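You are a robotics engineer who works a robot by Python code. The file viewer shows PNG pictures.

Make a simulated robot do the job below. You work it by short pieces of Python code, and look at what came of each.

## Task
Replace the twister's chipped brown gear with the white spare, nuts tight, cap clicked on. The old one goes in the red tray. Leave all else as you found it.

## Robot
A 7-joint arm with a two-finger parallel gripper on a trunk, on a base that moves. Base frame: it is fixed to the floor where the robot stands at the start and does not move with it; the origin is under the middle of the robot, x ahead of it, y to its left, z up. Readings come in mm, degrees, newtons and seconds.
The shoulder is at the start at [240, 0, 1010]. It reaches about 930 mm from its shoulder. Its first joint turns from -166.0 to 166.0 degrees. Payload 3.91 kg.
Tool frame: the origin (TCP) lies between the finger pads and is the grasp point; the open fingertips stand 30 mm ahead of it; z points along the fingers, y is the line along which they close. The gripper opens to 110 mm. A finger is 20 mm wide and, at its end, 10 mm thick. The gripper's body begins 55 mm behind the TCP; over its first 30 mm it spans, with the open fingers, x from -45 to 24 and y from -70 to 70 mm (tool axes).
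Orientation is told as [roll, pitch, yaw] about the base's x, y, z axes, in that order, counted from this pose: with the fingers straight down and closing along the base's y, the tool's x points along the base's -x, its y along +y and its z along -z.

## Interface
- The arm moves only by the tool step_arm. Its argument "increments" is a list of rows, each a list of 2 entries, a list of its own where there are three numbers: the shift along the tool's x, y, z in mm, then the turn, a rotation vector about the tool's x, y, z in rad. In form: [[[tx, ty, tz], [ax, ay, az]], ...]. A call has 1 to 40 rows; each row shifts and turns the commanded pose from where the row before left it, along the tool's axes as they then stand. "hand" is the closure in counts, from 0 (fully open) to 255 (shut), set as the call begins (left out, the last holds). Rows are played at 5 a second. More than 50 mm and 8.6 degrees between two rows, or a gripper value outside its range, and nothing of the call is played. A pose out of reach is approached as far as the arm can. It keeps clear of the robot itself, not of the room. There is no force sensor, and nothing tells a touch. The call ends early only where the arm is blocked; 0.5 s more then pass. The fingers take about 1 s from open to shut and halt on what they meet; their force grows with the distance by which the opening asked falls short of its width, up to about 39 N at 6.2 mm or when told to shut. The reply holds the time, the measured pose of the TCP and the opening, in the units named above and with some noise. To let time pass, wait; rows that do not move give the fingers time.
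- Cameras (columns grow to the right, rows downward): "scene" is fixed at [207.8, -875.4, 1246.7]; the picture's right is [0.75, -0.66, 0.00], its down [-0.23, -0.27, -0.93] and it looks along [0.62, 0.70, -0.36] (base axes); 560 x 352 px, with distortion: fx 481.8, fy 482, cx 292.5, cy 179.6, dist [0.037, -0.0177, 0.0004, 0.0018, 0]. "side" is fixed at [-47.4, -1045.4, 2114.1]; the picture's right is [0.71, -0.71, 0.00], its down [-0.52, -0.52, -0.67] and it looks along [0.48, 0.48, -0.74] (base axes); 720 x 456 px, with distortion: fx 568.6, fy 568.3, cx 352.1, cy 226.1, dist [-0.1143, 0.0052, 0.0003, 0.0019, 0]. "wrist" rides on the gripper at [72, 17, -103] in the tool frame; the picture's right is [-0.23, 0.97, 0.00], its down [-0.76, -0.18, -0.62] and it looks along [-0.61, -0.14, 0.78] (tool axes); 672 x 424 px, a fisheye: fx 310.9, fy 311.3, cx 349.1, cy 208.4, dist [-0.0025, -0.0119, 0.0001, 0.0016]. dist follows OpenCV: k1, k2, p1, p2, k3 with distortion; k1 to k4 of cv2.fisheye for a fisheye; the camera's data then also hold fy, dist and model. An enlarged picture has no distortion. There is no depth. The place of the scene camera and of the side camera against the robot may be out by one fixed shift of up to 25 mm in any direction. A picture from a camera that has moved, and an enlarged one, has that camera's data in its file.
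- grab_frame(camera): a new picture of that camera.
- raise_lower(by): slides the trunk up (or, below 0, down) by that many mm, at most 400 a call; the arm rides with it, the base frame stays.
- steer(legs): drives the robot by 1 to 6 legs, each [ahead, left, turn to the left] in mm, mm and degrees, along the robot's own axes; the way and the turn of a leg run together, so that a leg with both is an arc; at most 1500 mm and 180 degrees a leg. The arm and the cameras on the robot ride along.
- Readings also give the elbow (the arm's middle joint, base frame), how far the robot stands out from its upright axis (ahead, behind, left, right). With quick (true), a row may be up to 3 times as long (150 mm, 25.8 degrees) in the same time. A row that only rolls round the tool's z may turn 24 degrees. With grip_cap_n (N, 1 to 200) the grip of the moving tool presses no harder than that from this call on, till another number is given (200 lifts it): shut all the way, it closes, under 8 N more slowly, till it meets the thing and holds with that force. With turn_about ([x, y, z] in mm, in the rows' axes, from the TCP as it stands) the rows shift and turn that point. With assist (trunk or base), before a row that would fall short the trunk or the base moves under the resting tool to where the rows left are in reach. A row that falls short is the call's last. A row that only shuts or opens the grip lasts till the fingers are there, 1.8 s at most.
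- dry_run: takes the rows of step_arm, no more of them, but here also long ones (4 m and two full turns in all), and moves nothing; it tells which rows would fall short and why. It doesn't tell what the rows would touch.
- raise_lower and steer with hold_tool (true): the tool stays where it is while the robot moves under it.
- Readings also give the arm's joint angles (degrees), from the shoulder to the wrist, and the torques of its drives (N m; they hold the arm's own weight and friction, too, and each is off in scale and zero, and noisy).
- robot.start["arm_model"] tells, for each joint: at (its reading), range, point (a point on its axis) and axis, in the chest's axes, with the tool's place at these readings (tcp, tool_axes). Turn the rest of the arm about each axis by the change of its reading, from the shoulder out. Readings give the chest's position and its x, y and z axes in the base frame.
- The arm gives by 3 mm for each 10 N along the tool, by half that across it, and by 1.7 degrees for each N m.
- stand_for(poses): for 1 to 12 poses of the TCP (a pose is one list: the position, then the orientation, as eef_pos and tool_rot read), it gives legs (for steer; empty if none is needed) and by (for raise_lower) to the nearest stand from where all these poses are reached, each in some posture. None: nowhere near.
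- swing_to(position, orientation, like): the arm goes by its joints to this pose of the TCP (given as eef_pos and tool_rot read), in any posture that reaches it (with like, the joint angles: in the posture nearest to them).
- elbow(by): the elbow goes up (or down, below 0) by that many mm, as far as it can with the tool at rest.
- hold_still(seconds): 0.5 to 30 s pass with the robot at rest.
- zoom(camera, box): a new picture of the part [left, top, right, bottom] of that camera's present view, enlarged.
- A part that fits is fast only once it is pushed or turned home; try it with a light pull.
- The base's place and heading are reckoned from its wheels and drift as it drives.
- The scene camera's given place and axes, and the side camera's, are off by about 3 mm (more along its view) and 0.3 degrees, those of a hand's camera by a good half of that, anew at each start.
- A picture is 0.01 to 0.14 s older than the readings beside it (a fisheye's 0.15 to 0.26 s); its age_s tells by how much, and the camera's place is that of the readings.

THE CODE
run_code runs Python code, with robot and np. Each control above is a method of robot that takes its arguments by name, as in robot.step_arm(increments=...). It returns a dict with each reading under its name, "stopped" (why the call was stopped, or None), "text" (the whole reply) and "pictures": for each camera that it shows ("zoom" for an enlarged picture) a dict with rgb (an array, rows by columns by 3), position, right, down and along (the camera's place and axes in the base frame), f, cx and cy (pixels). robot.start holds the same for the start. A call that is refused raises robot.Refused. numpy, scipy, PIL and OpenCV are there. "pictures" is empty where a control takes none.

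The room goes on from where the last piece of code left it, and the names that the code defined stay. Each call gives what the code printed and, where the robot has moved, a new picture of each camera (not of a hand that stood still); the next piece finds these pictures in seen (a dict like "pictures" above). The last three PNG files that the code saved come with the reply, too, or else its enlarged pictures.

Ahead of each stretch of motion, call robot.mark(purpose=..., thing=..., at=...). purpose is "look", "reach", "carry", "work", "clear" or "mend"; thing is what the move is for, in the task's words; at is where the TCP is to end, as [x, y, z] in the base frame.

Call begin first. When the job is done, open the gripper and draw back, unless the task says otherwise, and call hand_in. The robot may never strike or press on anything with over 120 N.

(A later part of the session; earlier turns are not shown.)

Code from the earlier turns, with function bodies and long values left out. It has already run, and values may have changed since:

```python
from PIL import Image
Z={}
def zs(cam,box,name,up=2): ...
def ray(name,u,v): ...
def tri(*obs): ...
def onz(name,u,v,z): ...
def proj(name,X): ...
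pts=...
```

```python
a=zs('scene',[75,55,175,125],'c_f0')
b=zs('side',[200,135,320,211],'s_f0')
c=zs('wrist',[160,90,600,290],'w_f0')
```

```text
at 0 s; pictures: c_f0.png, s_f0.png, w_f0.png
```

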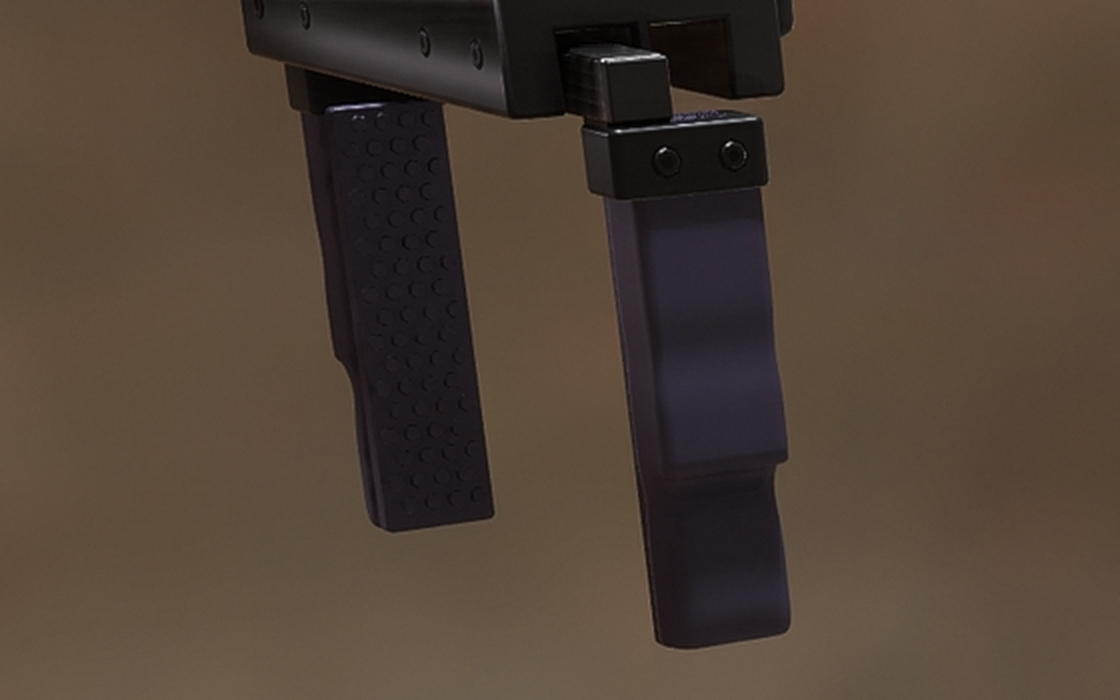

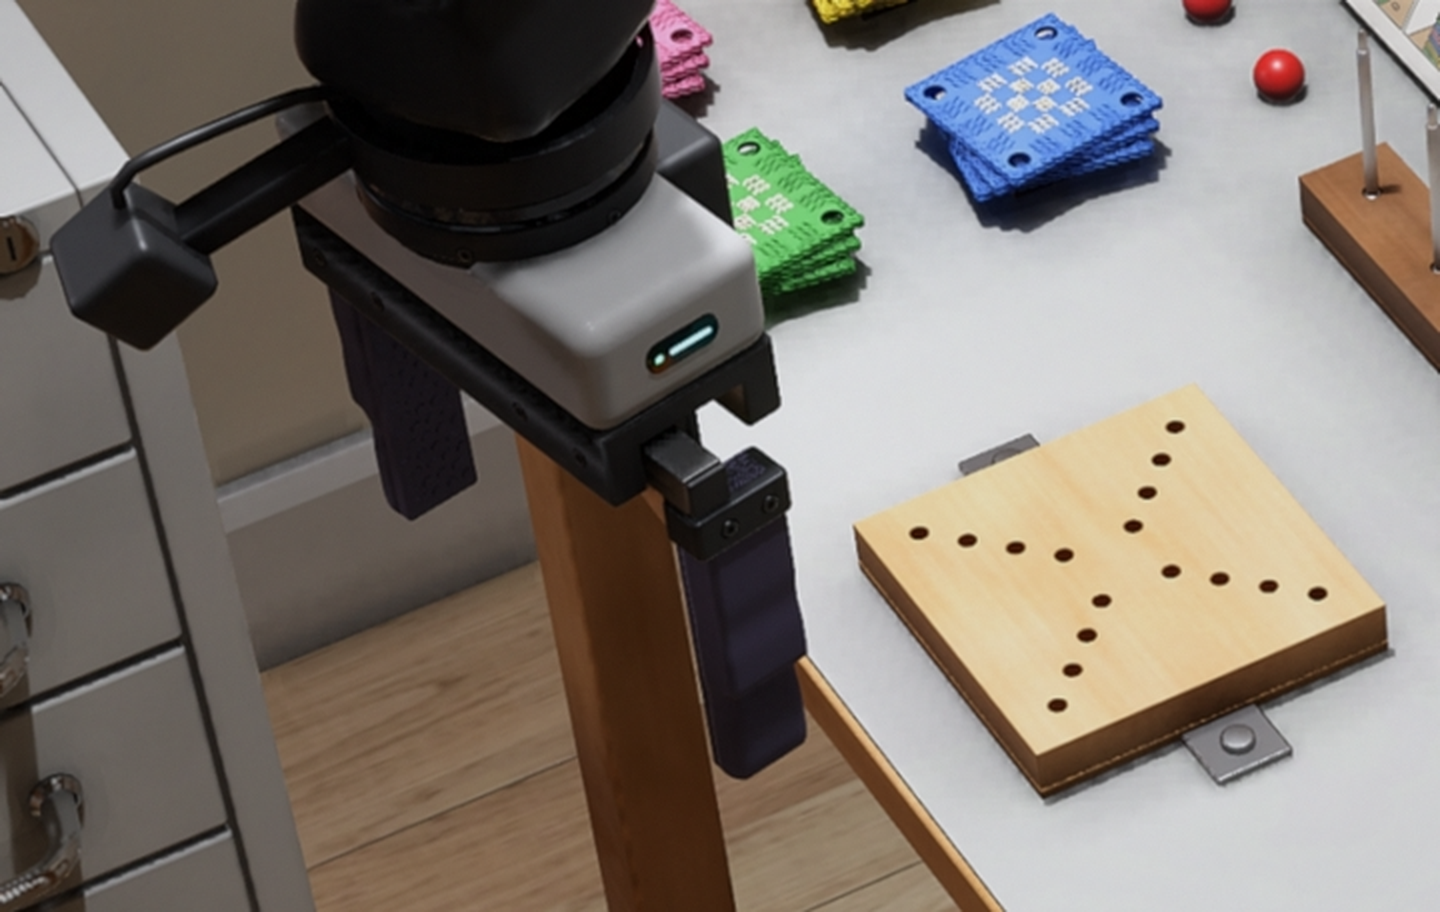

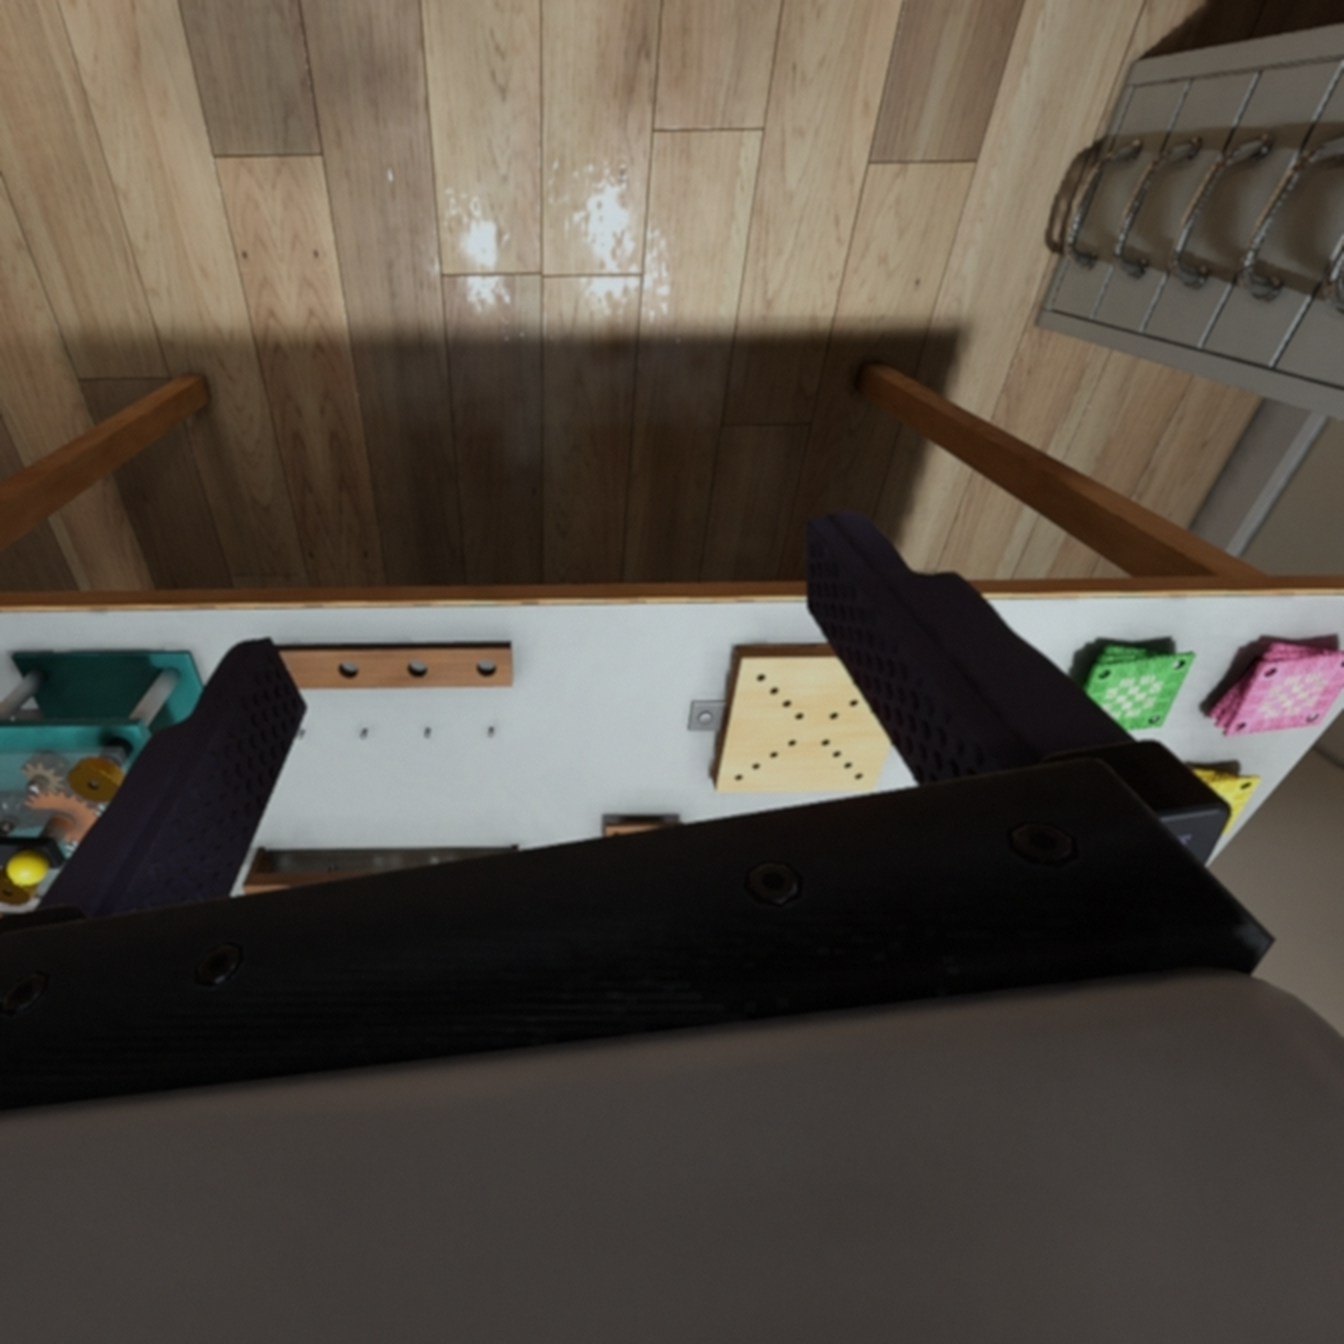

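```python
from scipy.spatial.transform import Rotation as Rot
R0=np.diag([-1.,1,-1])
def Rof(rpy): return Rot.from_euler('xyz',rpy,degrees=True).as_matrix()@R0
rs=[robot.grab_frame(camera='wrist') for i in range(12)]
print(rs[0].keys()); print(rs[0]['text'])
for r in rs: print(r.get('time_s'),r.get('eef_pos'),r.get('tool_rot'),r.get('grip_width'),r['pictures']['wrist']['position'],r['pictures']['wrist']['along'].tolist())
print({k:v for k,v in rs[0]['pictures']['wrist'].items() if k!='rgb'})
P=np.array(robot.start['eef_pos']);R=Rof(robot.start['tool_rot'])
for n in ['c_f0','s_f0','w_f0']:
    print(n,[proj(n,P+R@np.array([sx*10,sy*55,30])) for sy in (1,-1) for sx in (1,-1)])
print(tri(('c_f0',388,531),('s_f0',412,519)),P+R@[10,55,30])
print(tri(('c_f0',494,517),('s_f0',476,482)),P+R@[-10,55,30])
```

```text
dict_keys(['stopped', 'text', 'taken', 'pictures'])
taken
None None None None [ 465.7  -37.8 1183.4] [0.6059, -0.14, -0.7831]
None None None None [ 465.7  -37.8 1183.4] [0.6059, -0.14, -0.7831]
None None None None [ 465.7  -37.8 1183.4] [0.6059, -0.14, -0.7831]
None None None None [ 465.7  -37.8 1183.4] [0.6059, -0.14, -0.7831]
None None None None [ 465.7  -37.8 1183.4] [0.6059, -0.14, -0.7831]
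None None None None [ 465.7  -37.8 1183.4] [0.6059, -0.14, -0.7831]
None None None None [ 465.7  -37.8 1183.4] [0.6059, -0.14, -0.7831]
None None None None [ 465.7  -37.8 1183.4] [0.6059, -0.14, -0.7831]
None None None None [ 465.7  -37.8 1183.4] [0.6059, -0.14, -0.7831]
None None None None [ 465.7  -37.8 1183.4] [0.6059, -0.14, -0.7831]
None None None None [ 465.7  -37.8 1183.4] [0.6059, -0.14, -0.7831]
None None None None [ 465.7  -37.8 1183.4] [0.6059, -0.14, -0.7831]
{'position': array([ 465.7,  -37.8, 1183.4]), 'right': array([0.23, 0.97, 0.  ]), 'down': array([ 0.76, -0.18,  0.62]), 'along': array([ 0.61, -0.14, -0.78]), 'f': 310.9, 'cx': 349.1, 'cy': 208.4, 'fy': 311.3, 'dist': array([-0.  , -0.01,  0.  ,  0.  ]), 'model': 'fisheye', 'age_s': 0.187}
c_f0 [array([393.68, 556.09]), array([499.94, 540.31]), array([651.08, 667.39]), array([763.5 , 648.45])]
s_f0 [array([389.62, 531.55]), array([458.82, 490.37]), array([685.58, 768.55]), array([755.31, 724.46])]
w_f0 [array([801.68, 525.14]), array([801.14, 614.84]), array([275.8 , 636.12]), array([313.85, 709.31])]
(array([ 529.73,   -5.28, 1056.54]), [2.6, 2.6]) [ 529.8     1.17 1050.  ]
(array([ 548.85,   -5.21, 1056.15]), [2.0, 2.0]) [ 549.8     1.13 1050.  ]
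at 0 s; pictures: none, as the robot has not moved
```

```python
import cv2
CAM={k:robot.start['pictures'][k] for k in ('scene','side','wrist')}
def rawproj(p,X):
    r=np.array(X,float)-p['position']
    x,y,z=r@p['right'],r@p['down'],r@p['along']
    d=np.array(p['dist'],float)
    if p.get('model')=='fisheye':
        rr=np.hypot(x,y);th=np.arctan2(rr,z)
        td=th*(1+d[0]*th**2+d[1]*th**4+d[2]*th**6+d[3]*th**8)
        return np.array([p['cx']+p['f']*td*x/rr,p['cy']+p['fy']*td*y/rr])
    a,b=x/z,y/z;r2=a*a+b*b;k=1+d[0]*r2+d[1]*r2*r2+d[4]*r2**3
    return np.array([p['cx']+p['f']*(a*k+2*d[2]*a*b+d[3]*(r2+2*a*a)),p['cy']+p['fy']*(b*k+d[2]*(r2+2*b*b)+2*d[3]*a*b)])
def crop(name,box,out,k=3):
    p=Z[name];up=p['up'];l,t,r,b=[int(v//up) for v in box]
    im=Image.fromarray(p['rgb'][t:b,l:r]).resize(((r-l)*up*k,(b-t)*up*k),Image.BICUBIC)
    q=dict(p);q['rgb']=p['rgb'][t:b,l:r];q['cx']=p['cx']-l;q['cy']=p['cy']-t;q['up']=up*k
    Z[out]=q;im.save(out+'.png')
crop('c_tw',[0,160,540,700],'k1',2)
crop('c_tw',[400,60,1060,600],'k2',2)
crop('s_tw',[330,130,1030,780],'k3',2)
```

```text
at 0 s; pictures: k1.png, k2.png, k3.png
```

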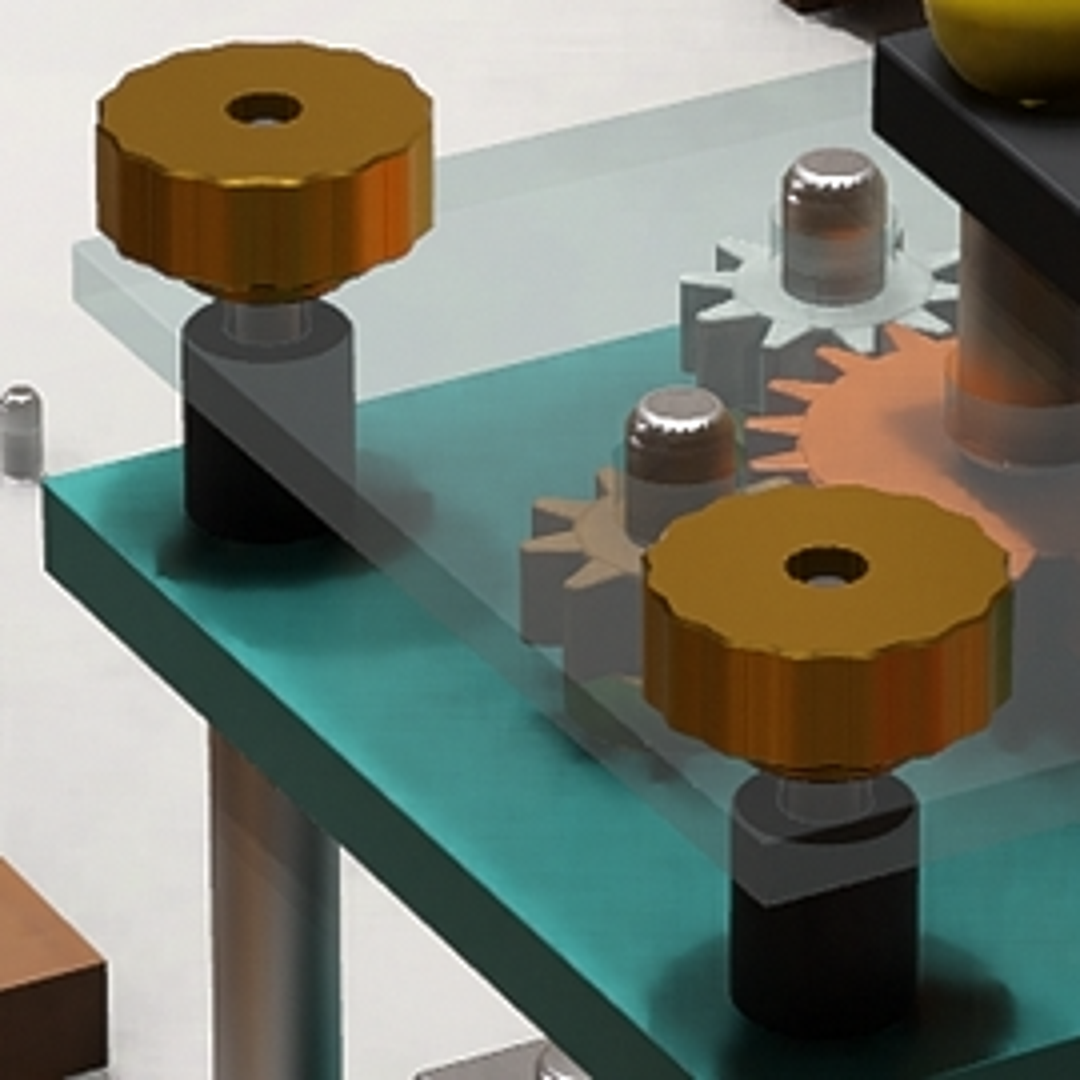

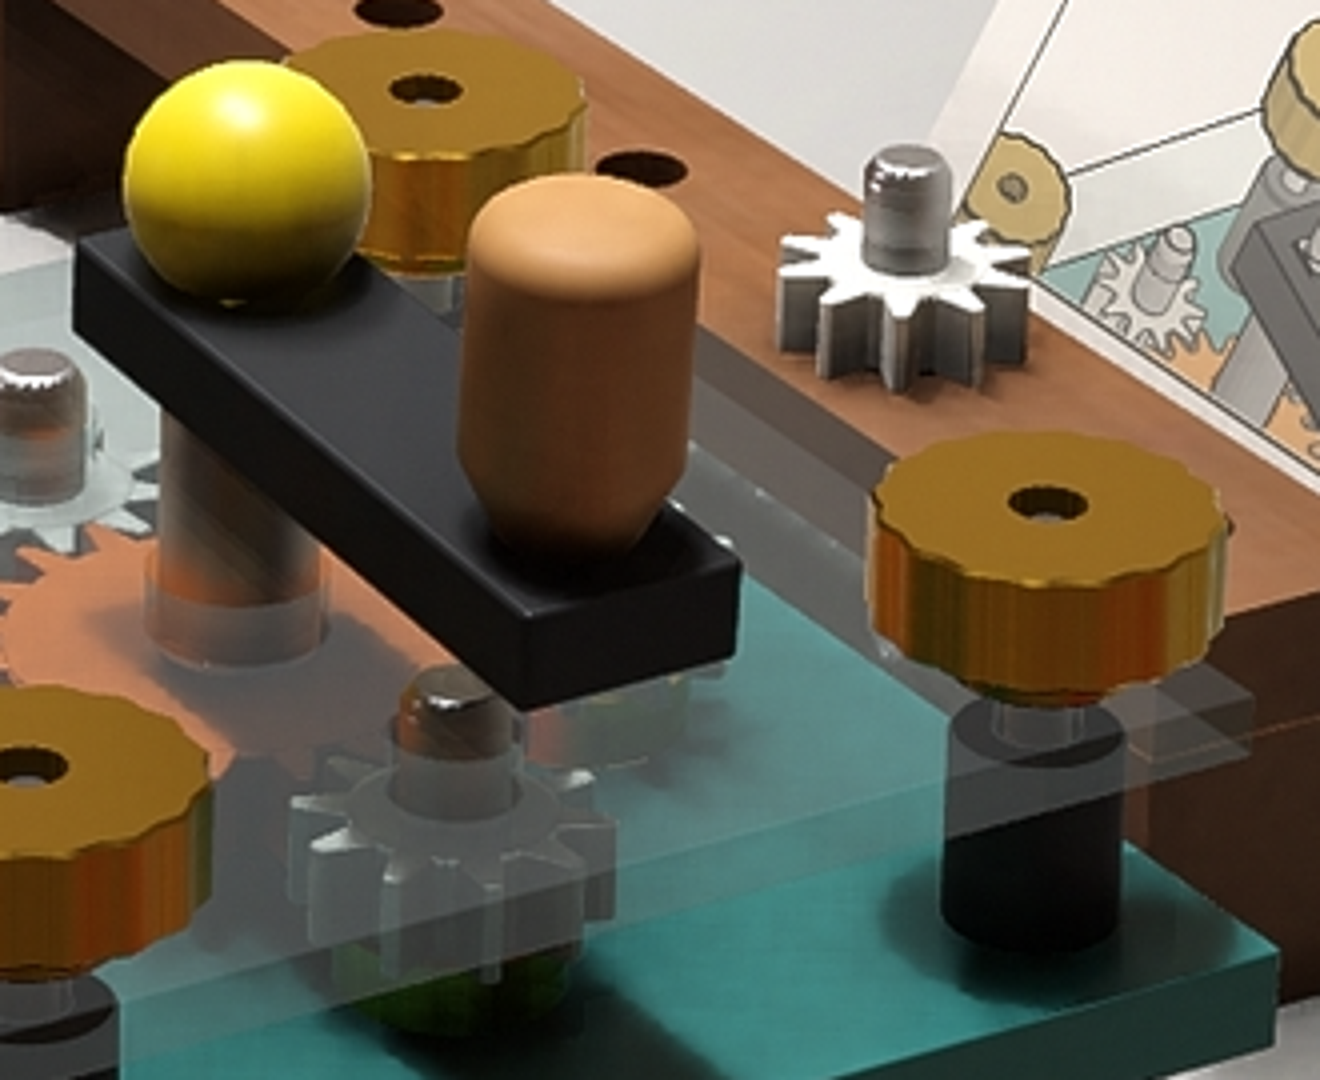

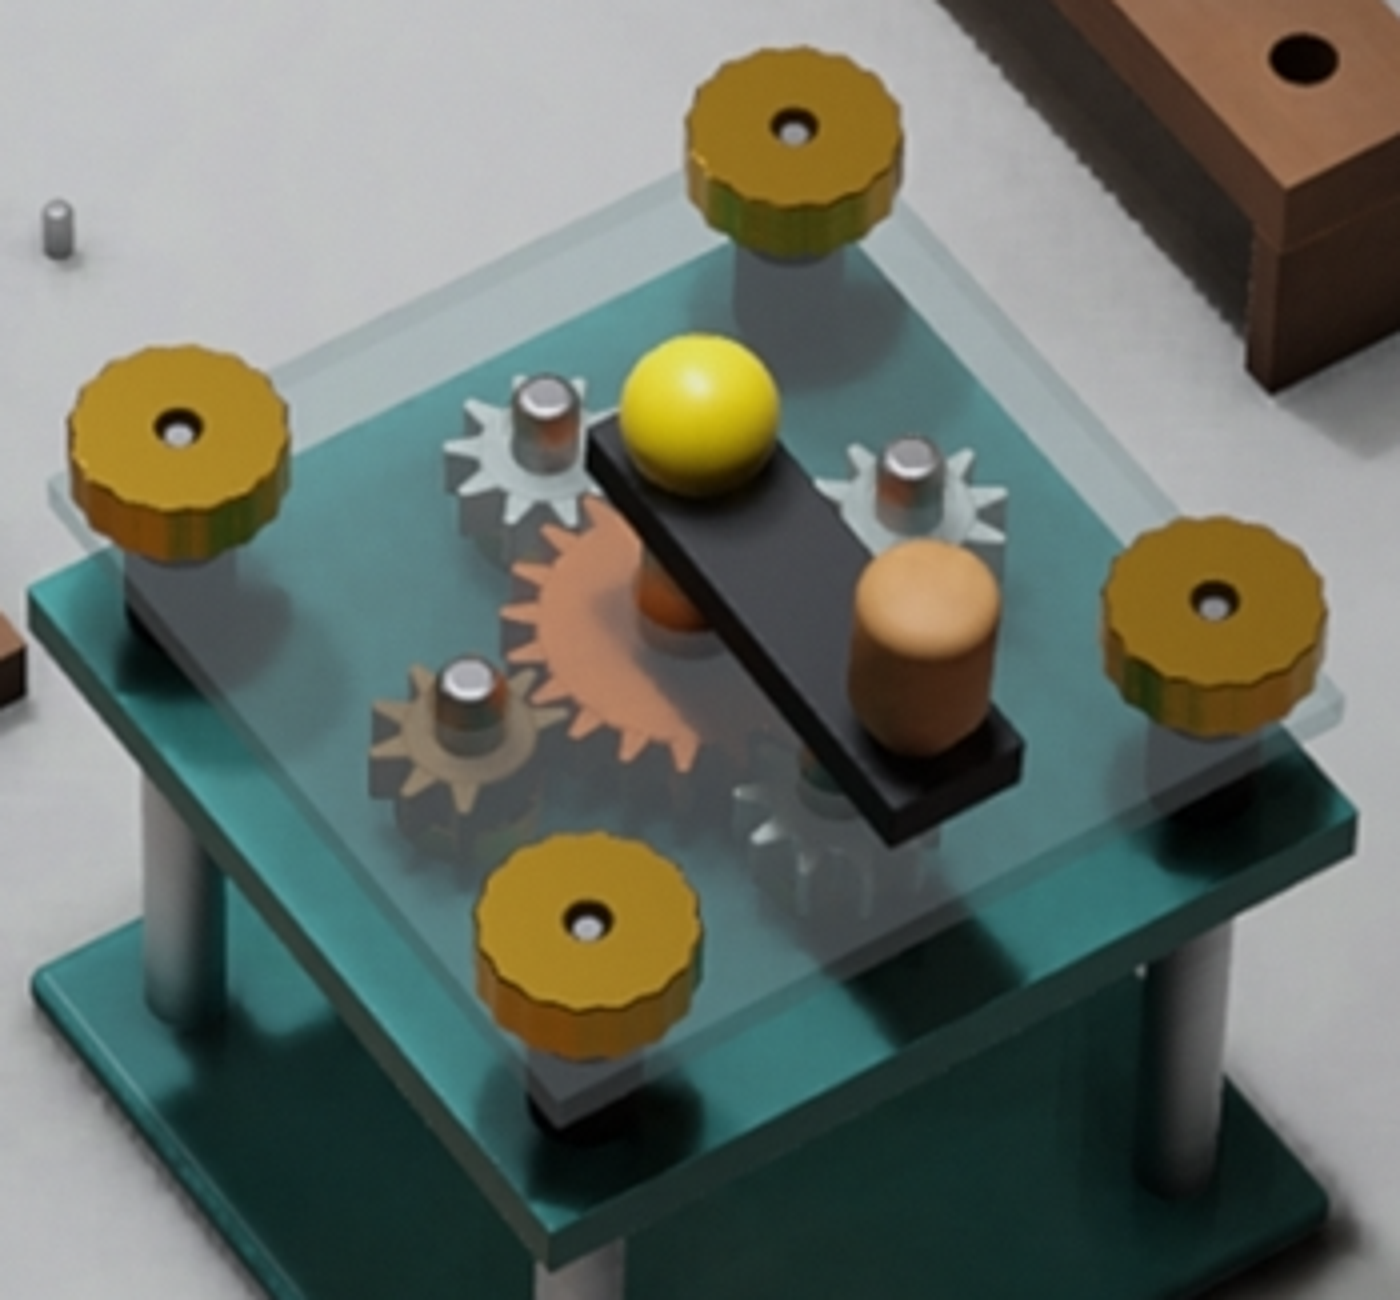

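```python
from scipy.optimize import least_squares
for n in Z:
    Z[n].setdefault('cam',{'c':'scene','s':'side','w':'wrist'}.get(n[0]))
Z['k1']['cam']='scene';Z['k2']['cam']='scene';Z['k3']['cam']='side'
for n in Z: Z[n]['st']=0
ST={0:dict(P=np.array(robot.start['eef_pos']),R=Rof(robot.start['tool_rot']),w=110.)}
par0=dict(cx=693,cy=-366,yaw=-12,s=42,znut=909,zcap=927,lid=49,zlt=896,zlb=892,pl=52,zpt=874,zpb=868,g=30,zg=899,
          zct=919,zcb=912,cw=9,c0=9,c1=54,cyaw=0,ztab=790,tipx=10,tipz=30)
def tw(q,u,v,z):
    a=np.radians(q['yaw']);return np.array([q['cx']+u*np.cos(a)-v*np.sin(a),q['cy']+u*np.sin(a)+v*np.cos(a),z])
SG={'NL':(-1,1),'NR':(-1,-1),'FL':(1,1),'FR':(1,-1),'N':(-1,0),'F':(1,0),'L':(0,1),'R':(0,-1)}
def model(q,pid,st):
    k,*r=pid.split(':')
    if k=='tip':
        S=ST[st];return S['P']+S['R']@np.array([float(r[0])*q['tipx'],float(r[1])*S['w']/2,q['tipz']])
    if k=='cap': return tw(q,0,0,q['zcap'])
    if k=='crank':
        u=float(r[0])*q['cw'];v=q['c0'] if r[1]=='0' else -q['c1'];a=np.radians(q['cyaw'])
        return tw(q,u*np.cos(a)-v*np.sin(a),u*np.sin(a)+v*np.cos(a),q['zc'+r[2]])
    if k=='free': return np.array([q[r[0]+c] for c in ('_x','_y','_z')])
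    a,b=SG[r[0]]
    h,z={'nut':('s','znut'),'lidt':('lid','zlt'),'lidb':('lid','zlb'),'plt':('pl','zpt'),'plb':('pl','zpb'),'gear':('g','zg')}[k]
    return tw(q,a*q[h],b*q[h],q[z])
OBS=[('k1',264,108,'nut:NL'),('k1',826,566,'nut:NR'),('k2',425,89,'nut:FL'),('k2',1048,503,'nut:FR'),
('k3',178,427,'nut:NL'),('k3',588,920,'nut:NR'),('k3',793,126,'nut:FL'),('k3',1214,599,'nut:FR'),
('k2',247,183,'cap'),('k3',700,414,'cap'),
('k1',72,246,'lidt:NL'),('k1',73,301,'lidb:NL'),('k1',765,846,'lidt:NR'),('k1',766,906,'lidb:NR'),('k2',1255,694,'lidt:FR'),('k2',1252,753,'lidb:FR'),
('k3',47,480,'lidt:NL'),('k3',560,1131,'lidb:NR'),('k3',1344,697,'lidt:FR'),
('k1',42,482,'plt:NL'),('k1',45,569,'plb:NL'),('k2',1279,952,'plt:FR'),('k2',1274,1041,'plb:FR'),
('k3',27,592,'plt:NL'),('k3',549,1237,'plt:NR'),('k3',1358,815,'plt:FR'),('k3',549,1274,'plb:NR'),
('k1',680,404,'gear:N'),('k1',834,165,'gear:L'),('k3',468,679,'gear:N'),('k3',545,396,'gear:L'),('k3',911,457,'gear:F'),
('k2',74,243,'crank:-1:0:t'),('k2',74,329,'crank:-1:0:b'),('k2',526,616,'crank:-1:1:t'),('k2',524,712,'crank:-1:1:b'),('k2',742,562,'crank:1:1:t'),('k2',738,654,'crank:1:1:b'),
('k3',586,428,'crank:-1:0:t'),('k3',893,812,'crank:-1:1:t'),('k3',1025,745,'crank:1:1:t'),('k3',892,848,'crank:-1:1:b'),
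('w0',619,659,'nut:NL'),('w0',366,662,'nut:NR'),('w0',485,828,'nut:FR'),('w0',516,790,'cap'),('w0',698,558,'plt:NL'),
('c_f0',388,531,'tip:1:1'),('c_f0',494,517,'tip:-1:1'),('s_f0',412,519,'tip:1:1'),('s_f0',476,482,'tip:-1:1'),
('w_f0',808,521,'tip:1:1'),('w_f0',808,607,'tip:-1:1'),('w_f0',271,640,'tip:1:-1'),('w_f0',305,706,'tip:-1:-1'),
]
def addfree(name,obs):
    X,_=tri(*obs)
    for c,x in zip('xyz',X): par0[name+'_'+c]=x
    for o in obs: OBS.append((*o,'free:'+name))
for k in ['hole4','hole3','hole2','puck','rail1a','rail1b','rail2b','rail1bot','strip_corner']: addfree(k,pts[k])
pri={}
for c in ('scene','side'):
    for i in range(3): pri[f'{c}_t{i}']=3.;pri[f'{c}_r{i}']=0.3
for i in range(3): pri[f'sh{i}']=12;pri[f'wrist_t{i}']=1.7;pri[f'wrist_r{i}']=.2
for k in pri: par0[k]=0.
def campose(q,p):
    c=p['cam'];M=np.array([p['right'],p['down'],p['along']],float).T
    t=np.array([q[f'{c}_t{i}'] for i in range(3)]);r=np.radians([q[f'{c}_r{i}'] for i in range(3)])
    M2=M@Rot.from_rotvec(r).as_matrix()
    C=np.array(p['position'],float)+M@t
    if c!='wrist': C=C+np.array([q[f'sh{i}'] for i in range(3)])
    return C,M2
def projq(q,name,X):
    p=Z[name];C,M=campose(q,p);r=(np.asarray(X,float)-C)@M;up=p['up']
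    return np.stack([(p['cx']+p['f']*r[...,0]/r[...,2]+.5)*up-.5,(p['cy']+p['f']*r[...,1]/r[...,2]+.5)*up-.5],-1)
def fit(verbose=True):
    keys=list(par0)
    def res(x):
        q=dict(zip(keys,x));o=[]
        for n,u,v,pid in OBS:
            sg=Z[n]['up']*.6*(3 if pid.startswith('tip') else 1)
            o+=list((projq(q,n,model(q,pid,Z[n]['st']))-[u,v])/sg)
        o+=[q[k]/s for k,s in pri.items()]+[(q['tipx']-10)/.5,(q['tipz']-30)/.3,(q['ztab']-790)/10]
        return np.array(o)
    s=least_squares(res,[par0[k] for k in keys],loss='soft_l1')
    q=dict(zip(keys,s.x))
    if verbose:
        print({k:round(float(v),2) for k,v in q.items()})
        r=s.fun
        for i,o in enumerate(OBS):
            if np.hypot(*r[2*i:2*i+2])>2: print(o,r[2*i:2*i+2])
    return q
Q=fit()
```

```text
{'cx': 688.37, 'cy': -361.86, 'yaw': -12.37, 's': 41.79, 'znut': 910.82, 'zcap': 928.38, 'lid': 52.66, 'zlt': 897.67, 'zlb': 893.07, 'pl': 54.6, 'zpt': 877.35, 'zpb': 870.23, 'g': 29.87, 'zg': 901.61, 'zct': 920.67, 'zcb': 913.63, 'cw': 8.42, 'c0': 10.05, 'c1': 55.21, 'cyaw': -2.24, 'ztab': 790.0, 'tipx': 9.5, 'tipz': 29.96, 'hole4_x': 668.27, 'hole4_y': -244.48, 'hole4_z': 810.25, 'hole3_x': 677.41, 'hole3_y': -202.63, 'hole3_z': 810.25, 'hole2_x': 686.52, 'hole2_y': -160.92, 'hole2_z': 810.25, 'puck_x': 807.77, 'puck_y': -464.99, 'puck_z': 808.32, 'rail1a_x': 609.81, 'rail1a_y': -490.1, 'rail1a_z': 812.77, 'rail1b_x': 687.4, 'rail1b_y': -501.44, 'rail1b_z': 814.05, 'rail2b_x': 675.53, 'rail2b_y': -559.41, 'rail2b_z': 813.51, 'rail1bot_x': 609.78, 'rail1bot_y': -491.06, 'rail1bot_z': 800.71, 'strip_corner_x': 650.97, 'strip_corner_y': -257.56, 'strip_corner_z': 810.46, 'scene_t0': -0.61, 'scene_r0': 0.12, 'scene_t1': -0.22, 'scene_r1': -0.07, 'scene_t2': 1.7, 'scene_r2': 0.04,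 'side_t0': 0.55, 'side_r0': -0.22, 'side_t1': 0.65, 'side_r1': -0.11, 'side_t2': -0.33, 'side_r2': 0.07, 'sh0': 7.96, 'wrist_t0': 0.09, 'wrist_r0': -0.09, 'sh1': 17.55, 'wrist_t1': 0.16, 'wrist_r1': -0.06, 'sh2': -10.98, 'wrist_t2': 2.79, 'wrist_r2': 0.09}
('k2', 74, 243, 'crank:-1:0:t') [-0.17  2.88]
('k2', 74, 329, 'crank:-1:0:b') [-0.45  3.72]
('k2', 526, 616, 'crank:-1:1:t') [ 0.12 -2.4 ]
('k2', 524, 712, 'crank:-1:1:b') [-0.01 -3.41]
('k3', 893, 812, 'crank:-1:1:t') [0.6  4.38]
('k3', 1025, 745, 'crank:1:1:t') [0.   6.68]
('k3', 892, 848, 'crank:-1:1:b') [0.2  6.05]
('w0', 516, 790, 'cap') [ 3.34 -2.33]
('w0', 698, 558, 'plt:NL') [-8.43  6.14]
at 0 s; pictures: none, as the robot has not moved
```

```python
from scipy.spatial.transform import Slerp
class S_: pass
G=S_(); G.P=np.array([539.2,-54.4,1080.5]); G.R=Rof([0,0,0]); G.yaw=0.; G.log=[]; G.n=0
def Ry(yaw): return Rof([0,0,yaw])
def cnt(w): return int(round(255*(1-w/110.)))
def rows_from(poses,P=None,R=None):
    P=G.P.copy() if P is None else P; R=G.R.copy() if R is None else R; rows=[]
    for p,r in poses:
        rows.append([[float(x) for x in R.T@(p-P)],[float(x) for x in Rot.from_matrix(R.T@r).as_rotvec()]]);P,R=p,r
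    return rows
def plan(wps,step=38.,ang=8.2,rad=25.,ease=True):
    """wps: list of (x,y,z,yaw). Corners are rounded; returns list of (x,y,z,yaw)."""
    W=[np.r_[G.P,G.yaw]]+[np.array(w,float) for w in wps]
    D=[W[0]]
    for i in range(1,len(W)-1):
        a,b,c=W[i-1],W[i],W[i+1]
        la=np.linalg.norm((b-a)[:3]);lc=np.linalg.norm((c-b)[:3])
        if min(la,lc)<1e-6 or rad<=0: D.append(b);continue
        p0=b+(a-b)*min(rad/la,.45);p2=b+(c-b)*min(rad/lc,.45)
        for t in np.linspace(0,1,9): D.append((1-t)**2*p0+2*t*(1-t)*b+t*t*p2)
    D.append(W[-1]);D=np.array(D)
    d=np.maximum(np.linalg.norm(np.diff(D[:,:3],axis=0),axis=1)/step,np.abs(np.diff(D[:,3]))/ang)+1e-9
    s=np.r_[0,np.cumsum(d)];L=s[-1]
    n=max(1,int(np.ceil(L)))
    if ease:
        w=np.r_[.35,.7,np.ones(max(0,int(np.ceil(L-2.2)))),.7,.35,.12]
        if L<1.2: w=np.array([.6,1,.5])
    else: w=np.ones(n)
    t=np.cumsum(w)/w.sum()*L
    return [np.array([np.interp(x,s,D[:,j]) for j in range(4)]) for x in t]
def play(path,w=None,cap=None,show=True,tilt=None,**kw):
    for i in range(0,len(path),40):
        seg=path[i:i+40]
        poses=[(p[:3].copy(),Ry(p[3]) if tilt is None else tilt@Ry(p[3])) for p in seg]
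        a=dict(increments=rows_from(poses),**kw)
        if w is not None: a['hand']=cnt(w)
        if cap is not None: a['grip_cap_n']=cap
        r=robot.step_arm(**a)
        G.P,G.R=poses[-1];G.yaw=float(seg[-1][3]);G.r=r
        G.log.append((G.P.copy(),G.yaw,{k:v for k,v in r.items() if k not in('pictures','text')}))
        if show: rep(r)
        if r['stopped']: print('STOPPED',r['stopped'],r['text']);break
    return r
def rep(r):
    e=np.array(r['eef_pos'])-G.P
    er=np.degrees(Rot.from_matrix(Rof(r['tool_rot'])@G.R.T).as_rotvec())
    print('t',r['time_s'],'cmd',G.P,round(G.yaw,1),'err',e,'rot err',er,'w',r['grip_width'],'\n   q',r['joint angles'],'tau',r['joint torques'],'chest z',r['chest position'][2])
def go(wps,w=None,cap=None,**k):
    pk={a:k.pop(a) for a in ('step','ang','rad','ease') if a in k}
    return play(plan(wps,**pk),w=w,cap=cap,**k)
def dry(wps,**k):
    path=plan(wps,**k)
    if len(path)>40: path=path[1::2]+[path[-1]]
    r=robot.dry_run(increments=rows_from([(p[:3],Ry(p[3])) for p in path]));print(len(path),r['text']);return r
r=dry([(690,-365,1005,77.6)])
print(r.keys())
r=dry([(690,-365,1005,77.6),(690,-365,930,77.6),(690,-365,930,240)])
r=dry([(690,-365,1005,-12),(690,-365,930,-12),(690,-365,930,-110)])
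```

```text
13 every row is in reach
dict_keys(['stopped', 'text', 'every row is in reach', 'pictures'])
34 every row is in reach
26 would fall short: row 21, 22, 23, 24 (row 21: joint 7 at its end (1 is at the shoulder); short by 0.0 mm and 8.0 degrees; another posture of the arm reaches the last pose; with assist the robot looks for a place from which the rows are in reach)
at 0 s; pictures: scene, wrist, side
```

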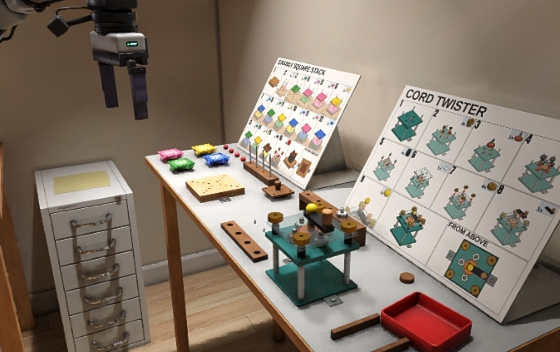

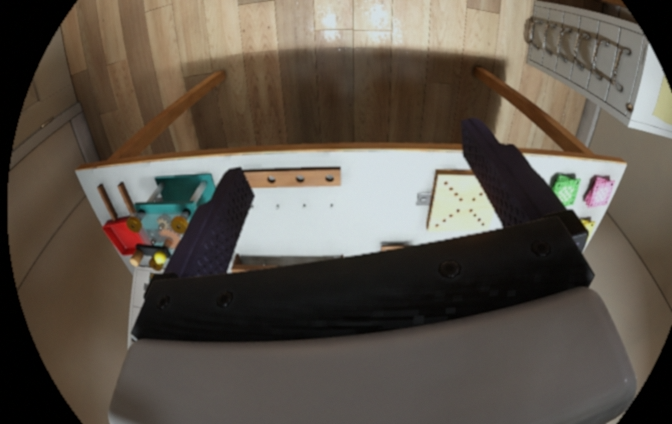

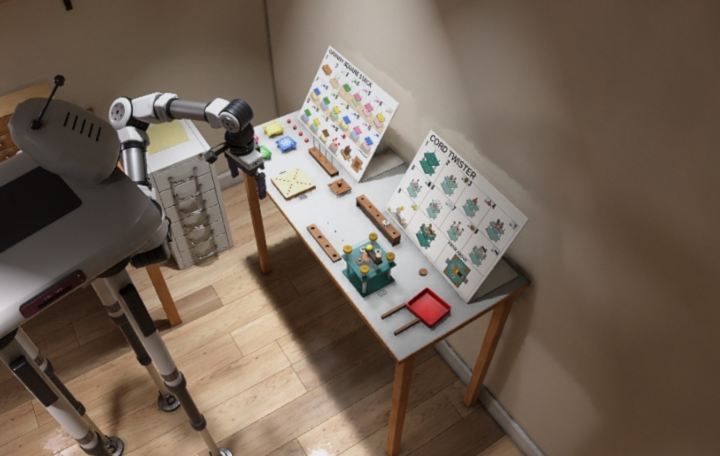

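```python
robot.mark(purpose='reach',thing='yellow cap',at=[690,-364,953])
r=go([(690,-364,1030,77.6),(690,-364,995,77.6)],w=40)
print(r['text'])
def state():
    G.n+=1;r=G.r
    ST[G.n]=dict(P=np.array(r['eef_pos']),R=Rof(r['tool_rot']),w=r['grip_width'],Pc=G.P.copy(),Rc=G.R.copy())
    return G.n
FULL={'scene':(560,352),'side':(720,456),'wrist':(672,424)}
def look(cam,X,name,mag=6,up=2,save=True):
    p=robot.grab_frame(camera=cam)['pictures'][cam]
    u,v=rawproj(p,X);W,H=FULL[cam]
    w,h=W/mag,H/mag
    if cam=='wrist': h=w
    l=min(max(u-w/2,0),W-w);t=min(max(v-h/2,0),H-h)
    r=robot.zoom(camera=cam,box=[int(l),int(t),int(l+w),int(t+h)])
    p=dict(r['pictures']['zoom']);p['up']=up;p['cam']=cam;p['st']=G.n;Z[name]=p
    if save:
        im=Image.fromarray(p['rgb']);im.resize((im.width*up,im.height*up),Image.BICUBIC).save(name+'.png')
    return p
state()
look('scene',(690,-364,945),'c1',mag=5);look('side',(690,-364,940),'s1');look('wrist',(690,-364,915),'w1',mag=2.6)
```

```text
t 3.1 cmd [ 690. -364.  995.] 77.6 err [ 1.2 -1.2 -1.6] rot err [ 0.08 -0.12 -0.  ] w 40.2 
   q [-1.5, 111.6, 87.8, 76.3, 69.6, 97.1, 25.8] tau [-0.8, 17.33, -8.41, -1.93, 0.05, 0.02, -0.01] chest z 1007.5
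time_s: 3.1
eef_pos: [691.2, -365.2, 993.4]
tool_rot: [-0.1, -0.1, 77.6]
grip_width: 40.2
joint angles: [-1.5, 111.6, 87.8, 76.3, 69.6, 97.1, 25.8]
joint torques: [-0.8, 17.33, -8.41, -1.93, 0.05, 0.02, -0.01]
elbow: [575.8, -27.8, 1143.7]
joints allow a turn about the tool's z of: [140.0, -200.0]
trunk travel left (down, up): [-525.0, 157.0]
robot x, y, heading: [0.8, 0.3, -0.1]
stands out: [750.0, 340.0, 340.0, 460.0]
chest position: [140.1, -0.5, 1007.5]
chest axes: [[1.0, 0.0, -0.0001], [0.0, 1.0, 0.0], [0.0001, 0.0, 1.0]]
at 3 s; pictures: scene, wrist, side, c1.png, s1.png, w1.png
```

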